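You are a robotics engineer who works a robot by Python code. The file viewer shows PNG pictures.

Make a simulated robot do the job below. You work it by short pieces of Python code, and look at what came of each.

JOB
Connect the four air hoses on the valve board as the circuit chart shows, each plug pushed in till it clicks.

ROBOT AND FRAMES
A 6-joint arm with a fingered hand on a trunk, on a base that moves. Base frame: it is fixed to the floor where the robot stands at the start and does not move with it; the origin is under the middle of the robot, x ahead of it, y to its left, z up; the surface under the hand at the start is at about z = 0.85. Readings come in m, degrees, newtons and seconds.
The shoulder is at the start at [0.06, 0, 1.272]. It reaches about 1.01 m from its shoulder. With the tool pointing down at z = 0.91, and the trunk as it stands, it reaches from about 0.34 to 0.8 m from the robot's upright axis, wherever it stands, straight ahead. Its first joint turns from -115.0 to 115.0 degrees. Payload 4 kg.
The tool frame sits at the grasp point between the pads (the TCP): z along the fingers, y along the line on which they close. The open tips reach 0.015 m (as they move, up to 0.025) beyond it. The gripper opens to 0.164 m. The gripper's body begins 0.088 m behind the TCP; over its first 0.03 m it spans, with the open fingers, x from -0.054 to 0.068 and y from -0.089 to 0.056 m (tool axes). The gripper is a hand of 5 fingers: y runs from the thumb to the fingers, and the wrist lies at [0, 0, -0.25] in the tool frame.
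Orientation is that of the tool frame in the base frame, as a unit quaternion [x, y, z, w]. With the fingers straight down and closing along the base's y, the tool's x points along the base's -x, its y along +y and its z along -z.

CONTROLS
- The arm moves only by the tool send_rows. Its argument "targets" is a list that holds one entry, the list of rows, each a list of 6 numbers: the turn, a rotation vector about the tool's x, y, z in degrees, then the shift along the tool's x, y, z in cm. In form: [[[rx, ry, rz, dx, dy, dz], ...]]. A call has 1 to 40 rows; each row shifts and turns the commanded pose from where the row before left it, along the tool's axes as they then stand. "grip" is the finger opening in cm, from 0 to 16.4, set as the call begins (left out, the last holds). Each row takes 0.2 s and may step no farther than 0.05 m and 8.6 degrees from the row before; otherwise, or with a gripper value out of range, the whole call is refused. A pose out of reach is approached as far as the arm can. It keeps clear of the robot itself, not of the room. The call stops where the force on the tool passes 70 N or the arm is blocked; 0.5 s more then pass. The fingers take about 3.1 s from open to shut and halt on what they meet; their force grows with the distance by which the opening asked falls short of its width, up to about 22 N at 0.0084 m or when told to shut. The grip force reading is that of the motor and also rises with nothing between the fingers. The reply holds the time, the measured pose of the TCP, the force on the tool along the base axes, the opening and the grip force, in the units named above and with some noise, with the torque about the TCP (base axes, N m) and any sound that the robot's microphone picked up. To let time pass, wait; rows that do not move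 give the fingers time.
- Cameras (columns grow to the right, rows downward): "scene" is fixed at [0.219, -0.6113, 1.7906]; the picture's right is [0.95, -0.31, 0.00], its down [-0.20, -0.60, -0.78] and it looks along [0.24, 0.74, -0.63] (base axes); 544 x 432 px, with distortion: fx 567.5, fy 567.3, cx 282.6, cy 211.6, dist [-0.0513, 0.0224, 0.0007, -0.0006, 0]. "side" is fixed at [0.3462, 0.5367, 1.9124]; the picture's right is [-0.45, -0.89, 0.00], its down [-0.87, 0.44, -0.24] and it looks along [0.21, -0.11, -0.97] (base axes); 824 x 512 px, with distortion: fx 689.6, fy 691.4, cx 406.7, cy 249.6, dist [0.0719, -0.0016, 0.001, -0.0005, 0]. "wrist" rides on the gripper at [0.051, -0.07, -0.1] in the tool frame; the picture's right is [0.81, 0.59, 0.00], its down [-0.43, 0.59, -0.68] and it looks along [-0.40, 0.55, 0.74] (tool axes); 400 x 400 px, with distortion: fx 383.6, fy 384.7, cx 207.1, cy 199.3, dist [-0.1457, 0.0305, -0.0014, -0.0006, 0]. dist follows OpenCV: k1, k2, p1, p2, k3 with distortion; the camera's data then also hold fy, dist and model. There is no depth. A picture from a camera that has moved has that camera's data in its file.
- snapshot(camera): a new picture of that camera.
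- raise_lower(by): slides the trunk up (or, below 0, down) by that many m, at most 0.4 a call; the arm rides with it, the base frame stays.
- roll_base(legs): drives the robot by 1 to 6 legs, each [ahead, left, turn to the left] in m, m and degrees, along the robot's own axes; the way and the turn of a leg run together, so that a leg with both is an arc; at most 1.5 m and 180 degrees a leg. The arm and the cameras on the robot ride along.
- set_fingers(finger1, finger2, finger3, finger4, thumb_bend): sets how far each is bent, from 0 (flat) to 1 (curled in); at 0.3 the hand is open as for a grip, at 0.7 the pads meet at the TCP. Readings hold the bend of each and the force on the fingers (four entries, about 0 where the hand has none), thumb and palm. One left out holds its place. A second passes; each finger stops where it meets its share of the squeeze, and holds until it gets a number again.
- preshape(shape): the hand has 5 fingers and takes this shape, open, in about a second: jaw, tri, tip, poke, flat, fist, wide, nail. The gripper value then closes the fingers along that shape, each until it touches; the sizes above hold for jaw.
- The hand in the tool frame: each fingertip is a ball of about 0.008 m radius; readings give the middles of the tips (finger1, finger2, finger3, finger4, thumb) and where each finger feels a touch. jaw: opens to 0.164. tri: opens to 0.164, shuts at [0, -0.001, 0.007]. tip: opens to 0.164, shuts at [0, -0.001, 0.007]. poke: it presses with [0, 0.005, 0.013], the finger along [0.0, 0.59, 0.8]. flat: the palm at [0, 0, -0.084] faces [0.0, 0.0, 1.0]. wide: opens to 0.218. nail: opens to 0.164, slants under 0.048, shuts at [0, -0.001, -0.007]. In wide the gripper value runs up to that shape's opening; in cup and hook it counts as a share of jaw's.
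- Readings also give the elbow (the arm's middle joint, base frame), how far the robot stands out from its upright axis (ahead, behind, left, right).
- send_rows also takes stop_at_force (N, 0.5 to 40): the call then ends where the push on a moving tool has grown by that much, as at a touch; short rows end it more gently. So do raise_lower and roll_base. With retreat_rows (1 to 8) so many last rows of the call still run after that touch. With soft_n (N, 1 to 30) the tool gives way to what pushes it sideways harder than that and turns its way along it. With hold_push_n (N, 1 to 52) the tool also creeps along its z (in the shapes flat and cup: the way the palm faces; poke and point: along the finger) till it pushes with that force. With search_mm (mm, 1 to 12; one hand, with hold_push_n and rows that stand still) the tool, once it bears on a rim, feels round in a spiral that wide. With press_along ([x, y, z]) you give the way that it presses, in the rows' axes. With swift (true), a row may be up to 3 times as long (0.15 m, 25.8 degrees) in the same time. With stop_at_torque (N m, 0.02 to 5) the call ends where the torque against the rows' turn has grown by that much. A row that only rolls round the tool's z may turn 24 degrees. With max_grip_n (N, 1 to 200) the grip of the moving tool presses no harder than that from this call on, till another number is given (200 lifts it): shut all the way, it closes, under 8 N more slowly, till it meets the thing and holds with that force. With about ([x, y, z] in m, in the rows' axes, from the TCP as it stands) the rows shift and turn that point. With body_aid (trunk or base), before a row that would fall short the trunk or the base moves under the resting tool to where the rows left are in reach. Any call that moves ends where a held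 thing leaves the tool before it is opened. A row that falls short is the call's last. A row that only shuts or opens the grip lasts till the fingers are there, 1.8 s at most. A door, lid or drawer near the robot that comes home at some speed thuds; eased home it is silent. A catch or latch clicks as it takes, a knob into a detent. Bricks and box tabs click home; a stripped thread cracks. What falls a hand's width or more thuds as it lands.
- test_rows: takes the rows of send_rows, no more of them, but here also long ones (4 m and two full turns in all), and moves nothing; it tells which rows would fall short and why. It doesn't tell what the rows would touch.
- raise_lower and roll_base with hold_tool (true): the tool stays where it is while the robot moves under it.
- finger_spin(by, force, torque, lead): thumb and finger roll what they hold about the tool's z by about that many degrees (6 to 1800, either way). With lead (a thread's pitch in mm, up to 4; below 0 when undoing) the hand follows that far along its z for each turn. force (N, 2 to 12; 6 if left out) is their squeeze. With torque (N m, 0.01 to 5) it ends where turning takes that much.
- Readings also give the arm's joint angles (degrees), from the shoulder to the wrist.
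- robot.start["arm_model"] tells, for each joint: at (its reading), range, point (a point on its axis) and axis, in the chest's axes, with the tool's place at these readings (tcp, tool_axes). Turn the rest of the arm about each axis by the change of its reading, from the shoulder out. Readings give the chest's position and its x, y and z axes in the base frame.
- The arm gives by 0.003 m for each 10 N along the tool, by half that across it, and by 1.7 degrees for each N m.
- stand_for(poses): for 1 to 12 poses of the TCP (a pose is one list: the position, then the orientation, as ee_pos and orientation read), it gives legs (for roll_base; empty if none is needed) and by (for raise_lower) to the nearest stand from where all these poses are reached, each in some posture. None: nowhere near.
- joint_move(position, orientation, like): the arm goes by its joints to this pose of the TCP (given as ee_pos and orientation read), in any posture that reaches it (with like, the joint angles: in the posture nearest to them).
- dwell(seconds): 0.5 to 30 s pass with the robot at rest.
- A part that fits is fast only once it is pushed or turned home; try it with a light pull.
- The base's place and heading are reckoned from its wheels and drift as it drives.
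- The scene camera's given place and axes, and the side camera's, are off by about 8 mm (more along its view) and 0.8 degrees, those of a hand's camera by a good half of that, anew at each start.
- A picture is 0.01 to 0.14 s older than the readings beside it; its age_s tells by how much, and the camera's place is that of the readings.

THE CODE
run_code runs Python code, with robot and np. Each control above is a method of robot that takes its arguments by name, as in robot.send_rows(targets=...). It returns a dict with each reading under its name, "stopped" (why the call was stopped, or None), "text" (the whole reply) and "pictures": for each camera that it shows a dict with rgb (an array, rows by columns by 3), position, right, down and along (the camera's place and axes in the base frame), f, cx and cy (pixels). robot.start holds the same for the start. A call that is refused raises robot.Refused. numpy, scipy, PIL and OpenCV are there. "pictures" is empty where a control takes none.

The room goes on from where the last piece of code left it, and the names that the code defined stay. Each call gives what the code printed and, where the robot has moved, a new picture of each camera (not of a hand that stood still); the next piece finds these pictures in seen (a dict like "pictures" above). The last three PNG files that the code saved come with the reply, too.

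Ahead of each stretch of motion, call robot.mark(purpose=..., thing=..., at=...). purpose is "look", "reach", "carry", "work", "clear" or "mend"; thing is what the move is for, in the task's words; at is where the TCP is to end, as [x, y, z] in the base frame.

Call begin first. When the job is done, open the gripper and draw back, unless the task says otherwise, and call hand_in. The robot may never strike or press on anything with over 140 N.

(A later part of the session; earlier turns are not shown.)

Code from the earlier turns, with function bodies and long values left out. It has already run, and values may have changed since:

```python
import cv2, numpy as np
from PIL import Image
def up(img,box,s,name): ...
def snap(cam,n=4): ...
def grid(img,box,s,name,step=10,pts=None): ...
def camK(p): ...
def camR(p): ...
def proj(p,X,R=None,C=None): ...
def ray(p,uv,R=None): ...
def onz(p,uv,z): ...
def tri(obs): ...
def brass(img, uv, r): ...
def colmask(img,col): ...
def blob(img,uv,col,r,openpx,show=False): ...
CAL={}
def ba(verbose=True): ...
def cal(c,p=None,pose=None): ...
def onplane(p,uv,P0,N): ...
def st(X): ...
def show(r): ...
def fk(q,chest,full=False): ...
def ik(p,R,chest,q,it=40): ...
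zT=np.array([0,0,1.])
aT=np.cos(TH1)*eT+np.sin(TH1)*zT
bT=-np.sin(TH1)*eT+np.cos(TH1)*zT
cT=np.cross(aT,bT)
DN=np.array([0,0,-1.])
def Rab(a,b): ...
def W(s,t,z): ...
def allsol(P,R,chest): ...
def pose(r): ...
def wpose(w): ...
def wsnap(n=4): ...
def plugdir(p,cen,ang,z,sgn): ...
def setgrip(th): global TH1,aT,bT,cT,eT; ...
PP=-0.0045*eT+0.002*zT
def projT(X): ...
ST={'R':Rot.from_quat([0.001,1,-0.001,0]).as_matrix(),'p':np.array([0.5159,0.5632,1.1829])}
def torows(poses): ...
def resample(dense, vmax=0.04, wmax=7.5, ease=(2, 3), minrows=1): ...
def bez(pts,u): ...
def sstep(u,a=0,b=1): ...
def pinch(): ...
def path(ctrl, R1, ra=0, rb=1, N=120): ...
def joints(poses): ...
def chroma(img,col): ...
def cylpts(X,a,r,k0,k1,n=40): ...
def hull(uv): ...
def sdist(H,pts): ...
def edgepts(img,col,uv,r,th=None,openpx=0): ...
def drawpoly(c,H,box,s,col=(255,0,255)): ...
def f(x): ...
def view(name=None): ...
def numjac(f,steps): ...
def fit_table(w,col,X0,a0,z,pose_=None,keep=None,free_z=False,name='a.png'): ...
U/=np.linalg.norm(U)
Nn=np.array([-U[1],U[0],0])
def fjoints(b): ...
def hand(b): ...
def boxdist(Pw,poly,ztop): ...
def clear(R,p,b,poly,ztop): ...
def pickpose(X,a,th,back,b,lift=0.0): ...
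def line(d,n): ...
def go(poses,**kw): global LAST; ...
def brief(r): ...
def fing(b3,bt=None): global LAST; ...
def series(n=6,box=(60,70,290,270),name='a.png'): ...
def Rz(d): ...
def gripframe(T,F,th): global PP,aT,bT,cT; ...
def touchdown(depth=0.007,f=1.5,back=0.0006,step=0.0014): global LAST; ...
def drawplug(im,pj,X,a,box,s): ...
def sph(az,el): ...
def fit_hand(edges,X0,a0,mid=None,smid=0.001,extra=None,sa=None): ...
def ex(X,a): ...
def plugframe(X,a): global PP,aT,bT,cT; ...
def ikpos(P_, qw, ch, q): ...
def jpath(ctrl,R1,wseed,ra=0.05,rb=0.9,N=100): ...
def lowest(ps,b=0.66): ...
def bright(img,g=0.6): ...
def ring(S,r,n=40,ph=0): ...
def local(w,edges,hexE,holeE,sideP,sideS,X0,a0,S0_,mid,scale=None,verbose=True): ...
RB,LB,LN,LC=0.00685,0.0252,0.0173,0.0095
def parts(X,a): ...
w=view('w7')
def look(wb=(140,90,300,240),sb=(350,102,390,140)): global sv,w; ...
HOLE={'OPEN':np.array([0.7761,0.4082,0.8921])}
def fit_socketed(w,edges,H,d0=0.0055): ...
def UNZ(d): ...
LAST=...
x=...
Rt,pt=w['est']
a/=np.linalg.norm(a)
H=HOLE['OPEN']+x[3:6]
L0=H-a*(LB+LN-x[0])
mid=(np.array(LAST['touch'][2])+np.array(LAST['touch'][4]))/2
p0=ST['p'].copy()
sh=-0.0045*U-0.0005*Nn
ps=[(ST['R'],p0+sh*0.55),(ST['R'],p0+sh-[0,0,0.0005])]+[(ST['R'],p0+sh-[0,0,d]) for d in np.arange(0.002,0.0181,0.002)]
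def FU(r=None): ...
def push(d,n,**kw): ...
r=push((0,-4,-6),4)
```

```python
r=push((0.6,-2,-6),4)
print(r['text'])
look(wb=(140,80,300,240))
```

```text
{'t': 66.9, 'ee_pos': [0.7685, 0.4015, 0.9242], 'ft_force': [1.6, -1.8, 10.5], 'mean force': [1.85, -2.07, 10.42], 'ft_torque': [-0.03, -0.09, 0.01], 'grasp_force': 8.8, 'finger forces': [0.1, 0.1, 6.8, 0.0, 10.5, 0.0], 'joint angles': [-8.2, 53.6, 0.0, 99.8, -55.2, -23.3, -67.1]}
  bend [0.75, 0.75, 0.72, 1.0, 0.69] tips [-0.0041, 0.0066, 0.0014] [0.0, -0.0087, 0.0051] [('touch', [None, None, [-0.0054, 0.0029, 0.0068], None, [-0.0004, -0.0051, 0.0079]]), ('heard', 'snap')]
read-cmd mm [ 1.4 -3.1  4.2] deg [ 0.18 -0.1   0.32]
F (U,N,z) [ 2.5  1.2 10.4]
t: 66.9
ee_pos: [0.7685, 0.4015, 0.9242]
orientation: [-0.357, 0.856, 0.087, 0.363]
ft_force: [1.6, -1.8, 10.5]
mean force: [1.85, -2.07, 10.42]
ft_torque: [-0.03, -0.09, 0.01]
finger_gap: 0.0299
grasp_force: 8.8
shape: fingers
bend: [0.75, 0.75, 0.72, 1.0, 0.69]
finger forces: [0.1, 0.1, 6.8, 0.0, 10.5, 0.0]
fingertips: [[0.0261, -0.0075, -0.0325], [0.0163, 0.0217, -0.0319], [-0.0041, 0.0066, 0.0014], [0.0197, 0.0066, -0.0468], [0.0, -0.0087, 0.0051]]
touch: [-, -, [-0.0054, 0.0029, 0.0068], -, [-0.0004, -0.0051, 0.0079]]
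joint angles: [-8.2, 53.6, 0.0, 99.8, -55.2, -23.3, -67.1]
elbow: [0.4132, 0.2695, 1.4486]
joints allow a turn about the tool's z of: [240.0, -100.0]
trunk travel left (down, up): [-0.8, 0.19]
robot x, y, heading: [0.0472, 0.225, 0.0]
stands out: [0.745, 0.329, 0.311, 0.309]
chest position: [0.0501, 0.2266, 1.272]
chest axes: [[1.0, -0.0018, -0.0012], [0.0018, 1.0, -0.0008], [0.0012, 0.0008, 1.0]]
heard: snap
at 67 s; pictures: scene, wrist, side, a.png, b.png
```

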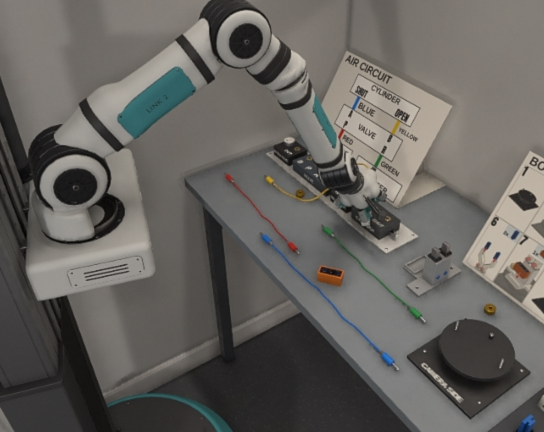

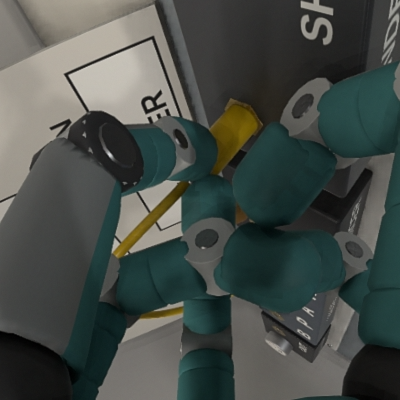

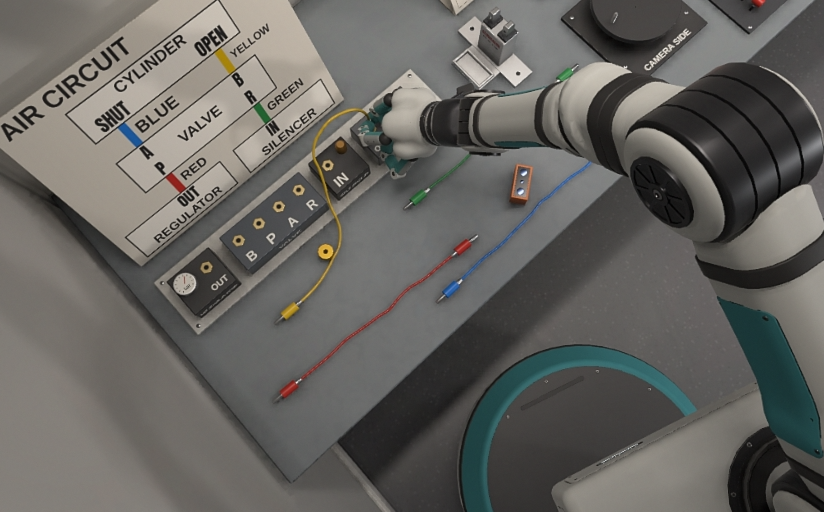

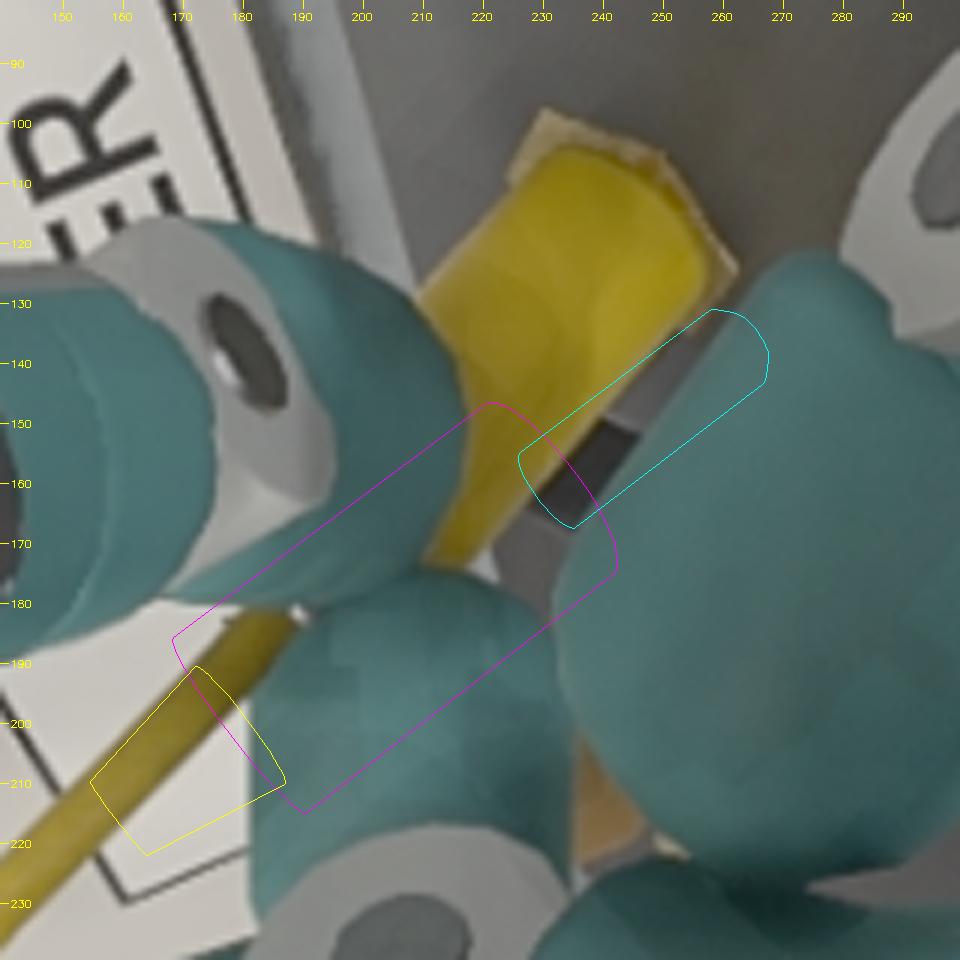

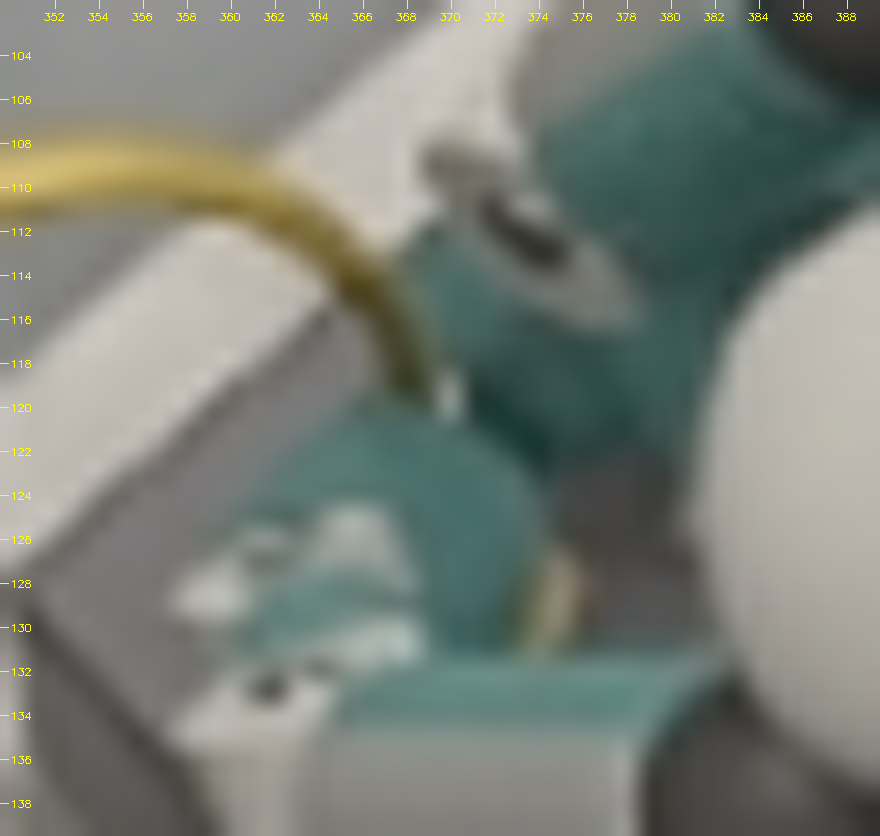

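```python
PCLICK=(ST['R'].copy(),ST['p'].copy())
robot.mark(purpose='work',thing='light pull on the yellow plug in OPEN',at=[float(x) for x in ST['p']+[0,0,0.007]])
r=push((-0.8,3.5,7.5),3)
look(wb=(140,80,300,240))
```

```text
{'t': 68.4, 'ee_pos': [0.7697, 0.4037, 0.9271], 'ft_force': [-0.2, -0.9, 0.0], 'mean force': [-0.51, -0.77, -0.04], 'ft_torque': [0.05, -0.01, -0.02], 'grasp_force': 4.5, 'finger forces': [0.0, 0.1, 4.6, 0.0, 4.8, 0.1], 'joint angles': [-8.3, 53.2, 0.0, 99.6, -56.9, -22.7, -65.2]}
  bend [0.75, 0.75, 0.72, 1.0, 0.67] tips [-0.0022, 0.0066, 0.0008] [-0.0003, -0.0092, 0.0032] [('touch', [None, None, [-0.0046, 0.0015, 0.0083], None, [-0.0015, -0.0046, 0.0073]])]
read-cmd mm [-0.6 -2.6 -0.4] deg [0.1  0.42 0.32]
F (U,N,z) [ 0.6 -0.7 -0. ]
at 68 s; pictures: scene, wrist, side, a.png, b.png
```

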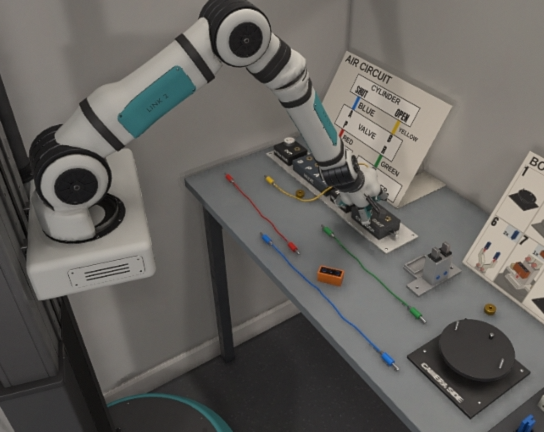

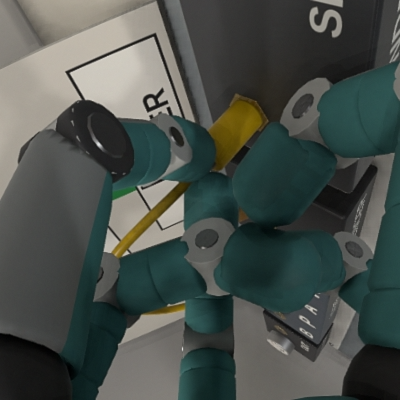

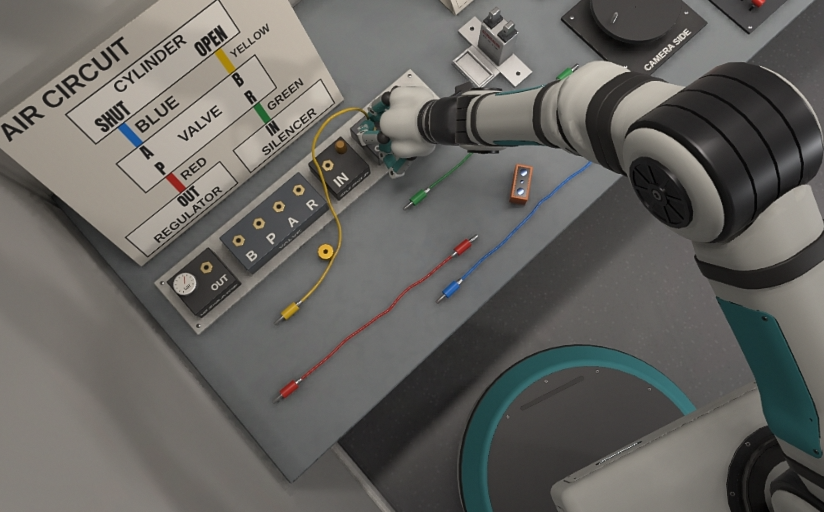

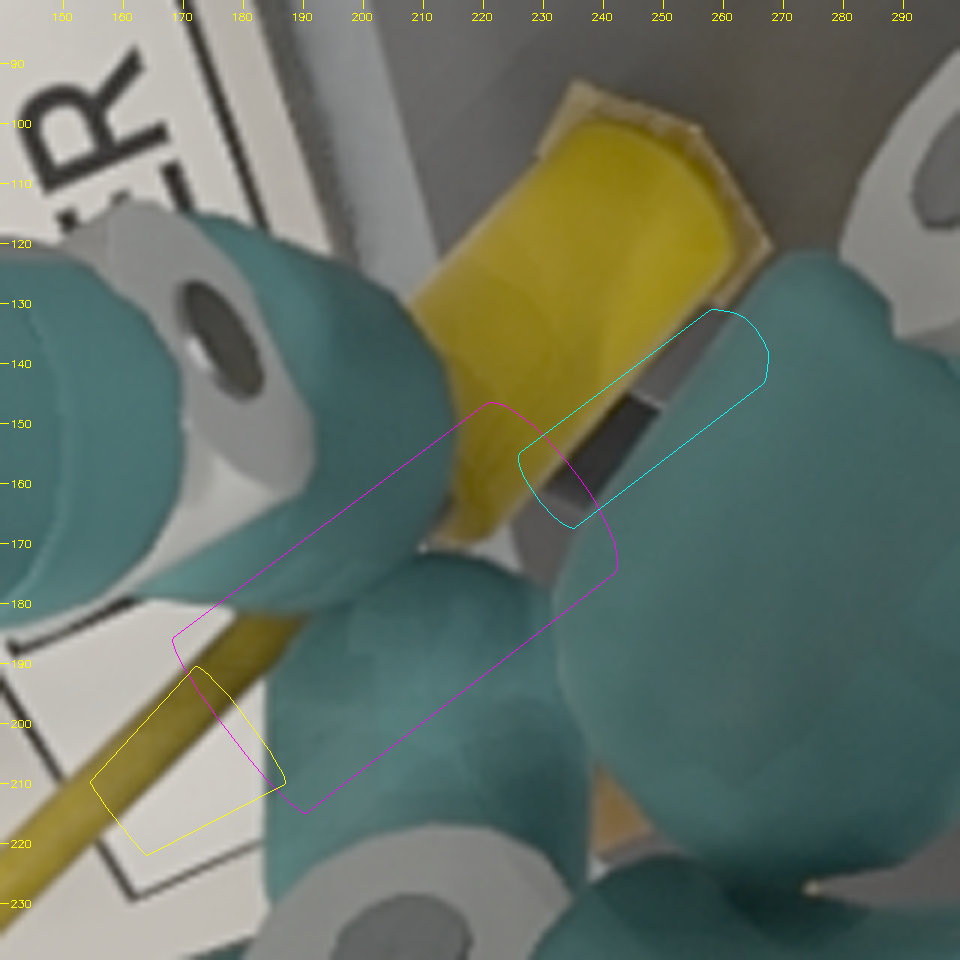

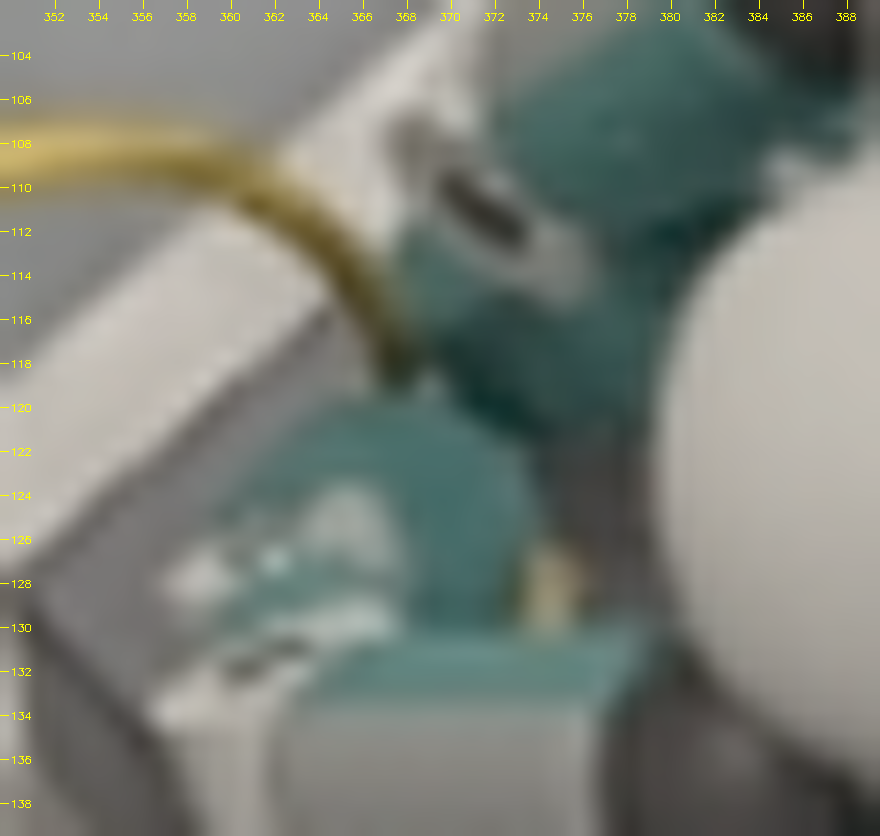

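```python
r=push((0,1,3),2)
wA=view();A=grid(bright(wA['rgb']),(190,70,290,180),6,None,10)
robot.mark(purpose='clear',thing='yellow hose plug in cylinder OPEN',at=[float(x) for x in ST['p']])
r=robot.set_fingers(finger3=0.635);LAST=r;brief(r)
w=view();B=grid(bright(w['rgb']),(190,70,290,180),6,None,10);Image.fromarray(np.hstack([A,B])).save('a.png')
sv=snap('side',5);grid(sv['rgb'],(250,80,400,340),4,'b.png',10)
a_=snap('scene',5);grid(a_['rgb'],(250,150,400,240),8,'c.png',10)
```

```text
{'t': 69.7, 'ee_pos': [0.7701, 0.4041, 0.93], 'ft_force': [0.0, -1.6, -0.2], 'mean force': [-1.2, -1.03, -0.04], 'ft_torque': [-0.04, 0.01, 0.01], 'grasp_force': 4.5, 'finger forces': [0.1, 0.0, 4.6, 0.1, 4.5, 0.0], 'joint angles': [-8.4, 52.8, 0.0, 99.7, -57.3, -22.5, -64.6]}
  bend [0.75, 0.75, 0.73, 1.0, 0.68] tips [-0.0022, 0.0066, 0.0008] [-0.0003, -0.0092, 0.0032] [('touch', [None, None, [-0.0032, 0.002, 0.0087], None, [-0.0016, -0.0036, 0.006]])]
read-cmd mm [-1.1 -2.5 -0.5] deg [0.18 0.33 0.21]
F (U,N,z) [ 0.7 -1.4 -0. ]
{'t': 71.0, 'ee_pos': [0.7706, 0.4036, 0.9304], 'ft_force': [1.3, -3.4, -0.9], 'mean force': [-0.09, -1.61, 0.1], 'ft_torque': [-0.01, 0.0, -0.03], 'grasp_force': 0.9, 'finger forces': [0.0, 0.0, 0.0, 0.0, 2.3, 0.1], 'joint angles': [-8.3, 52.8, 0.0, 99.7, -57.3, -22.5, -64.7]}
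  bend [0.75, 0.75, 0.64, 1.0, 0.82] tips [-0.0117, 0.0207, 0.0021] [-0.0003, -0.0058, 0.0006] [('touch', [None, None, None, None, [-0.0024, -0.0023, 0.0044]])]
at 71 s; pictures: scene, wrist, side, a.png, b.png, c.png
```

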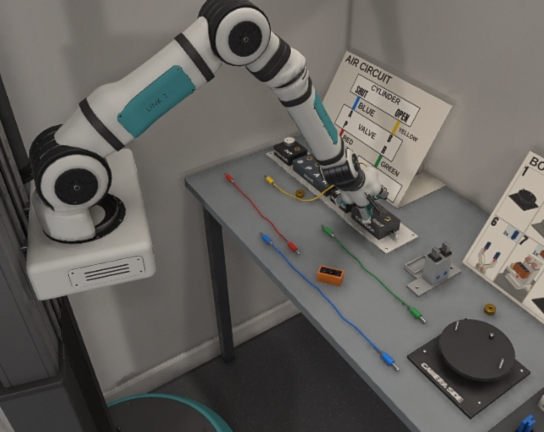

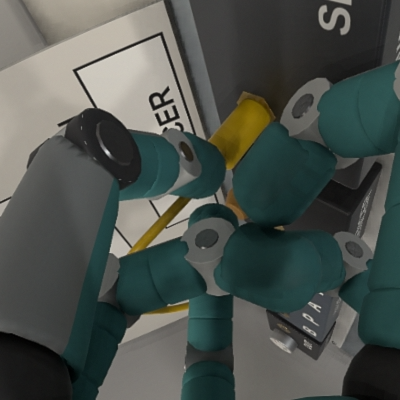

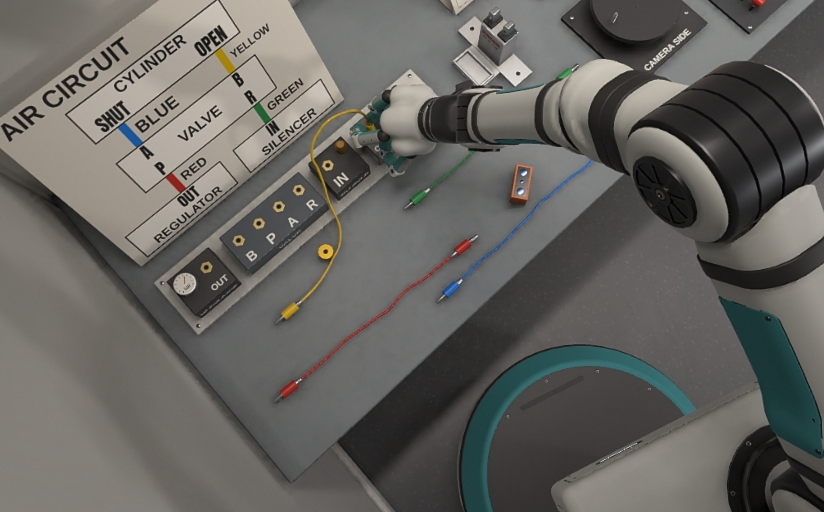

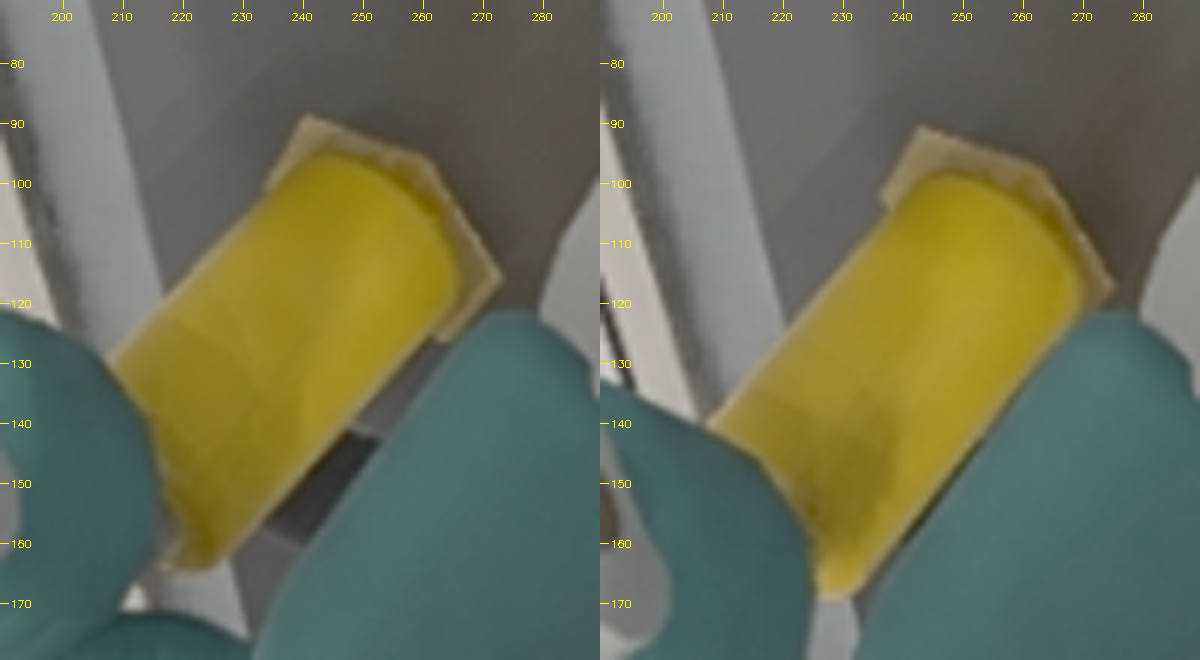

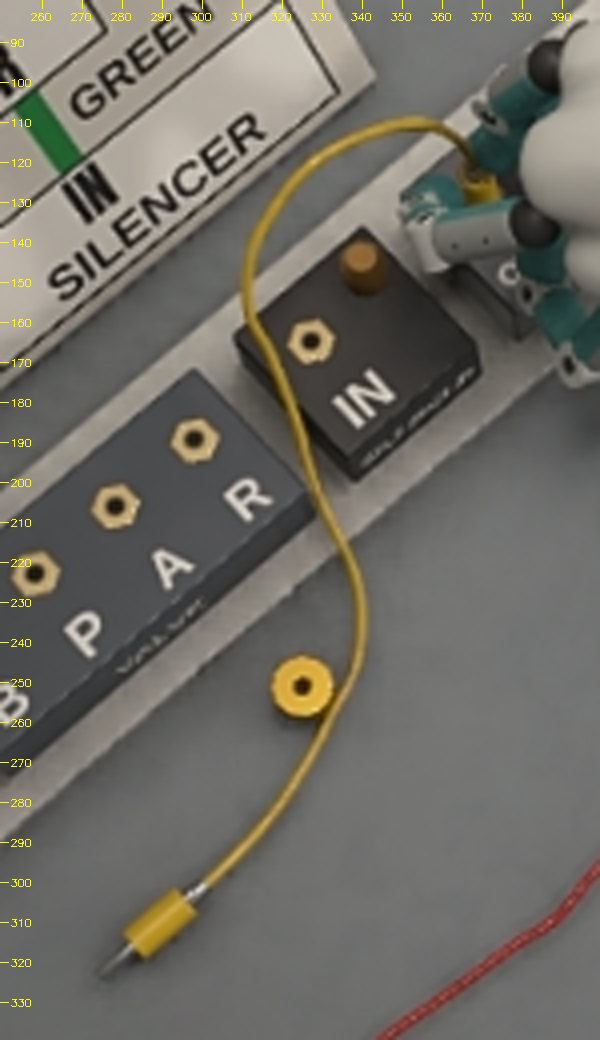

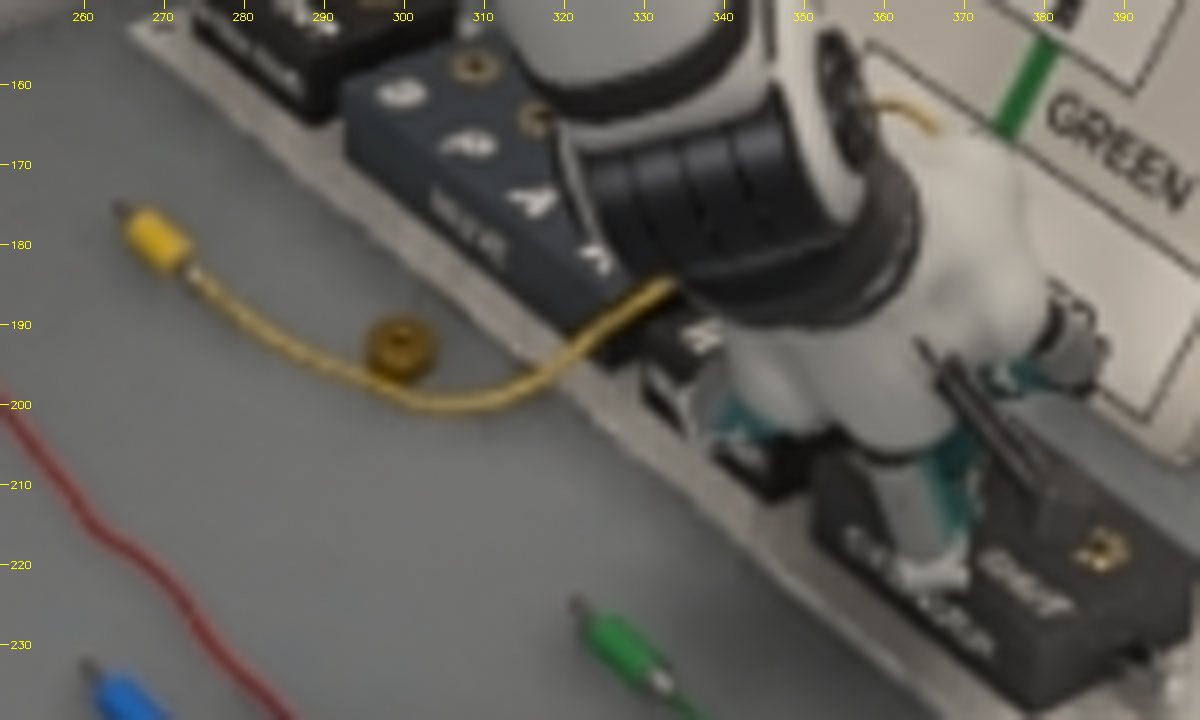

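```python
r=robot.set_fingers(thumb_bend=0.66,finger3=0.62);LAST=r;brief(r)
sv=snap('side',5);av=snap('scene',5);sd_=cal('side');sc=cal('scene')
ZP=0.857
def locate(col,uv,ends,uvs=None):
    b=blob(sv['rgb'],uv,col,14,4);X=onz(sd_,b[0],CAL['X']['yelR'][2])[0];A,B=onz(sd_,ends,CAL['X']['yelR'][2]);a=(B-A)/np.linalg.norm(B-A)
    print('side',b,X,st(X),'heading',np.degrees(np.arctan2(a@Nn,a@U)).round(1),'len',np.linalg.norm(B-A).round(4))
    if uvs: print('scene',onz(sc,blob(av['rgb'],uvs,col,11,3.2)[0],CAL['X']['yelR'][2]))
    X[2]=ZP;return X,a
PX,PA=locate('yellow',(289.5,311.5),((301,301.3),(274.5,322.8)),(269,179))
T0,F0=np.array([0,-0.0093,0.0053]),np.array([-0.0145,0.020,0.0064])
def pickframe(th=51):
    global PP
    gripframe(T0,F0,th);c=(F0-T0)/np.linalg.norm(F0-T0);PP=T0+c*0.0148   # where the plug's axis should lie
pickframe();print(aT,PP)
R_=Rab(PA,DN);tgt=PX-0.058*PA+[0,0,0.036]
back=-(ST['R']@zT)
dense=jpath([pinch()+0.07*back-0.02*Nn,W(0.25,-0.16,1.02),tgt-0.04*PA+[0,0,0.06],tgt],R_,[80,45,-70],ra=0.15,rb=0.92)
ps=resample(dense);print(len(ps));print(joints(ps).round()[::2]);print(lowest(ps));print(np.array([np.r_[st(p+R@PP)[0],(p+R@PP)[2]] for R,p in ps]).round(3)[::2])
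print(robot.test_rows(targets=[torows(ps)])['text'])
```

```text
{'t': 72.5, 'ee_pos': [0.77, 0.4044, 0.9304], 'ft_force': [-0.6, 0.2, 0.1], 'mean force': [0.2, -1.42, 0.92], 'ft_torque': [0.01, -0.02, -0.05], 'grasp_force': 0.1, 'finger forces': [0.0, 0.0, 0.0, 0.1, 0.0, 0.0], 'joint angles': [-8.4, 52.8, 0.0, 99.8, -57.3, -22.5, -64.7]}
  bend [0.75, 0.75, 0.62, 1.0, 0.68] tips [-0.0139, 0.0205, 0.006] [0.0006, -0.0152, 0.0052] []
side (array([289.479 , 310.3446]), np.float64(-40.14720437076497), array([ 9.2015, 17.7702])) [0.5749 0.6423 0.8596] [[ 0.0488 -0.1272]] heading 177.8 len 0.0509
scene [[0.5739 0.642  0.8596]]
[0.5756 0.2557 0.7767] [-0.0066  0.004   0.0058]
q0 [ -9.  53.  99. -56. -22. -66.] q1 [-18.  62.  92.  76.  53. -85.]
22
[[ -9.  52. 101. -56. -22. -66.]
 [-11.  42. 112. -49. -18. -67.]
 [-18.  37. 117. -29.  -7. -70.]
 [-22.  35. 115. -10.   4. -73.]
 [-24.  36. 112.   7.  13. -75.]
 [-23.  37. 108.  21.  22. -77.]
 [-22.  40. 105.  34.  29. -79.]
 [-20.  44. 102.  47.  36. -81.]
 [-18.  49. 100.  59.  43. -83.]
 [-17.  55.  97.  71.  50. -84.]
 [-17.  61.  94.  76.  53. -85.]]
[0.069, 0.084, 0.102, 0.112, 0.12, 0.122, 0.122, 0.121, 0.119, 0.116, 0.113, 0.109, 0.105, 0.1, 0.095, 0.089, 0.082, 0.075, 0.065, 0.055, 0.042, 0.034]
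[[ 0.324 -0.009  0.938]
 [ 0.312 -0.058  0.967]
 [ 0.285 -0.09   0.979]
 [ 0.259 -0.108  0.982]
 [ 0.236 -0.119  0.979]
 [ 0.215 -0.126  0.973]
 [ 0.196 -0.13   0.966]
 [ 0.176 -0.133  0.956]
 [ 0.156 -0.133  0.943]
 [ 0.134 -0.132  0.924]
 [ 0.112 -0.13   0.901]]
every row is in reach
fingertips at the last pose, as now bent (base frame): [[0.566, 0.565, 0.936], [0.596, 0.575, 0.94], [0.606, 0.589, 0.894], [0.583, 0.558, 0.946], [0.57, 0.578, 0.892]]
at 72 s; pictures: scene, wrist, side
```

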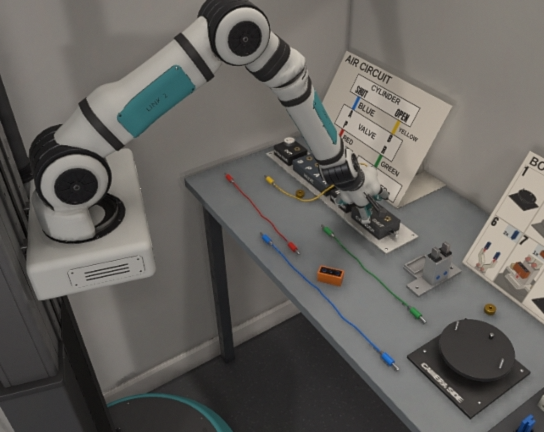

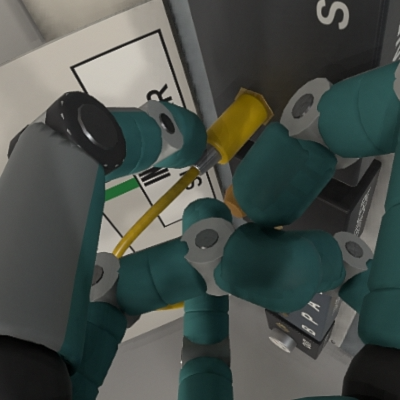

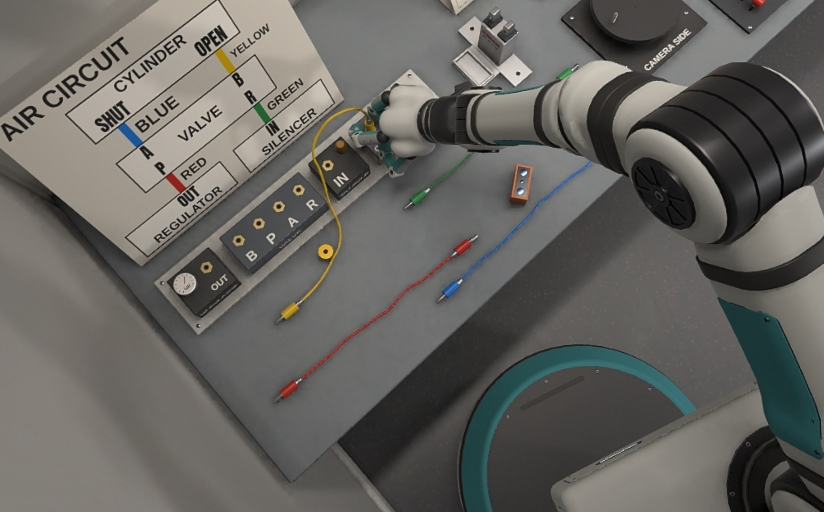

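```python
robot.mark(purpose='reach',thing="yellow hose's second plug",at=[float(x) for x in ps[-1][1]])
r=go(ps)
r=robot.set_fingers(thumb_bend=0.685);LAST=r;brief(r)
w=view('w8');X1,A1=fit_table(w,'yellow',PX,PA,ZP,name='a.png');fit_table(w,'yellow',PX,PA,ZP,free_z=True,name=None);print(UNZ(X1-PX))
sv=snap('side',4);grid(sv['rgb'],(200,80,420,340),4,'b.png',10)
```

```text
{'t': 77.8, 'ee_pos': [0.5821, 0.5823, 0.9015], 'ft_force': [0.1, 0.1, 0.4], 'ft_torque': [0.01, -0.04, -0.02], 'grasp_force': 0.0, 'finger forces': [0.1, 0.1, 0.0, 0.0, 0.0, 0.1], 'joint angles': [-17.9, 61.0, 0.0, 93.5, 75.6, 52.8, -85.4]}
  bend [0.75, 0.75, 0.62, 1.0, 0.66] tips [-0.0139, 0.0205, 0.006] [0.0008, -0.0138, 0.004] []
read-cmd mm [-0.9 -0.4  1.8] deg [-0.2   0.02  0.05]
{'t': 78.9, 'ee_pos': [0.5822, 0.5823, 0.9015], 'ft_force': [-0.6, 0.0, -0.3], 'mean force': [-0.09, 0.12, 0.09], 'ft_torque': [0.03, 0.02, 0.0], 'grasp_force': 0.1, 'finger forces': [0.1, 0.0, 0.0, 0.0, 0.0, 0.0], 'joint angles': [-17.9, 61.0, 0.0, 93.6, 75.6, 52.8, -85.4]}
  bend [0.75, 0.75, 0.62, 1.0, 0.7] tips [-0.0139, 0.0205, 0.006] [0.0, -0.0092, 0.0049] []
fit [0.5776 0.6437 0.857 ] head 104.5 res 0.23 113
fit [0.5782 0.6452 0.8559] head 104.7 res 0.2 113
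[[-0.6  3.  -0. ]]
at 79 s; pictures: scene, wrist, side, a.png, b.png
```

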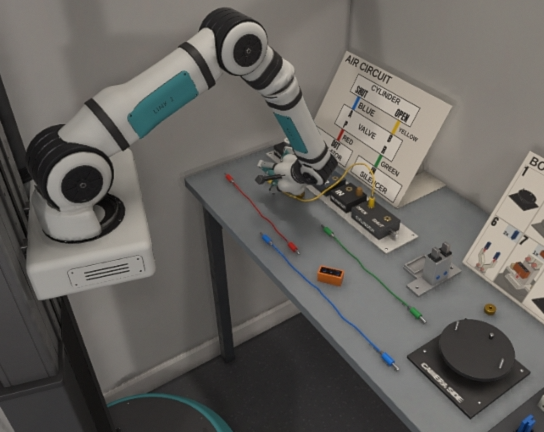

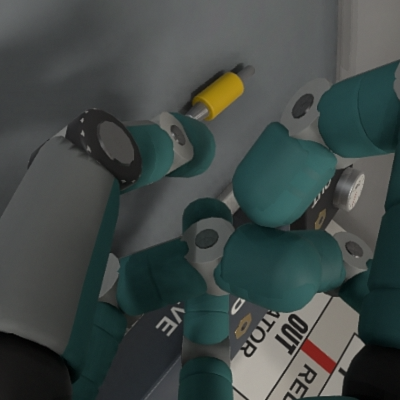

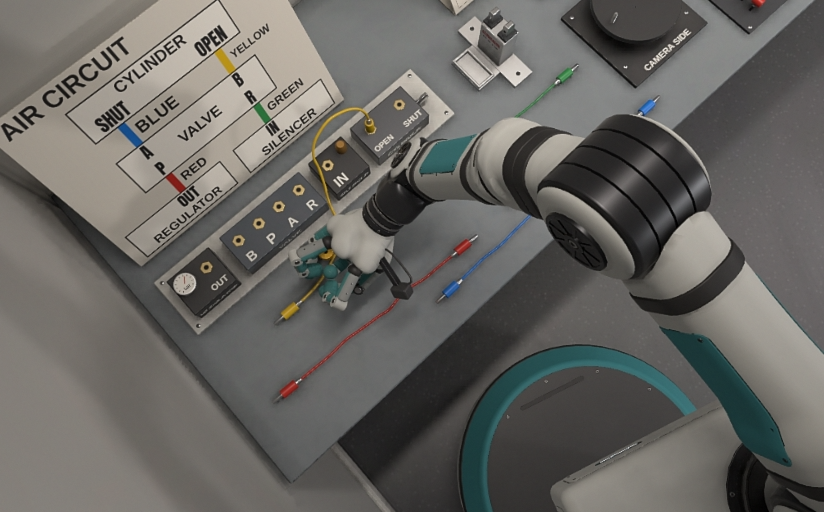

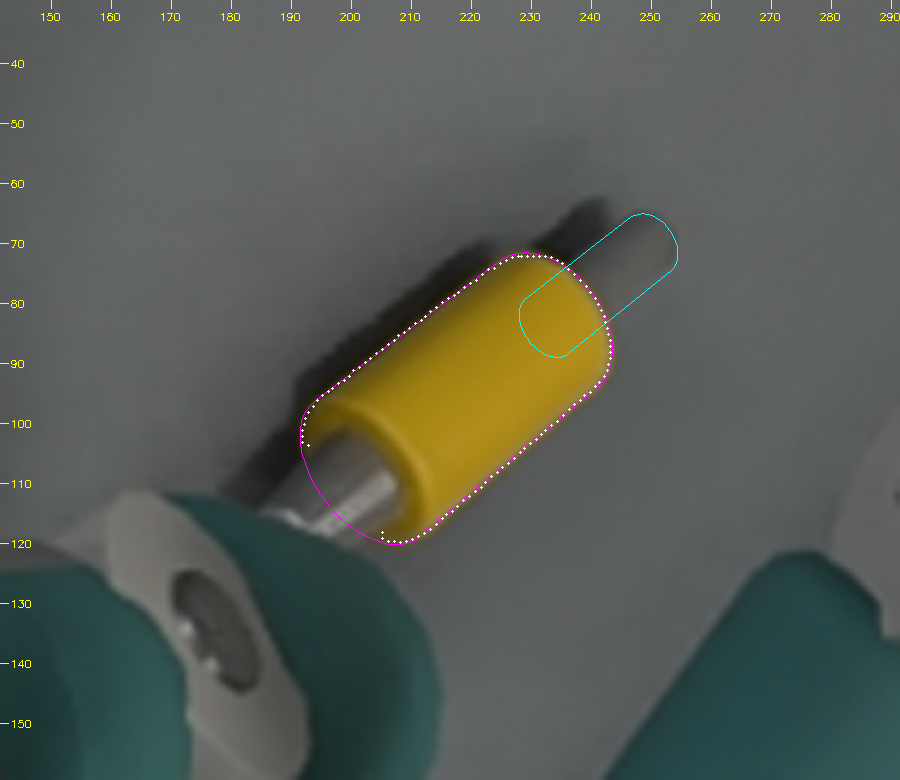

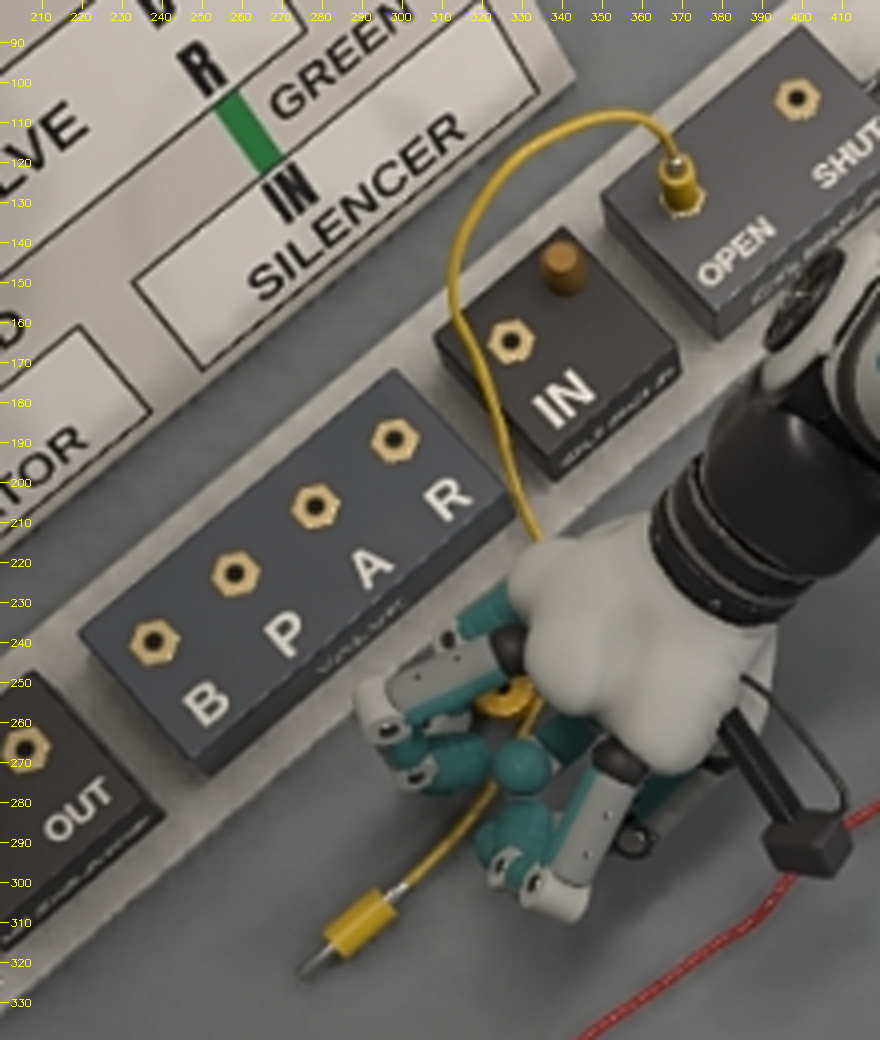

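```python
import inspect
print(T0,F0,PP,aT,bT,cT,pinch(),X1,A1,PX)
```

```text
[ 0.     -0.0093  0.0053] [-0.0145  0.02    0.0064] [-0.0066  0.004   0.0058] [0.5756 0.2557 0.7767] [-0.6871 -0.3637  0.629 ] [ 0.4433 -0.8957 -0.0336] [0.589 0.586 0.893] [0.5776 0.6437 0.857 ] [-0.251  0.968  0.   ] [0.5749 0.6423 0.857 ]
at 79 s; pictures: none, as the robot has not moved
```

```python
from PIL import Image
s_=robot.snapshot(camera='side')['pictures']['side'];a_=robot.snapshot(camera='scene')['pictures']['scene'];w_=robot.snapshot(camera='wrist')['pictures']['wrist']
Image.fromarray(s_['rgb']).resize((1648,1024),Image.BICUBIC).save('s.png')
Image.fromarray(a_['rgb']).resize((1088,864),Image.BICUBIC).save('a.png')
Image.fromarray(w_['rgb']).resize((800,800),Image.BICUBIC).save('w.png')
```

```text
at 79 s; pictures: s.png, a.png, w.png
```

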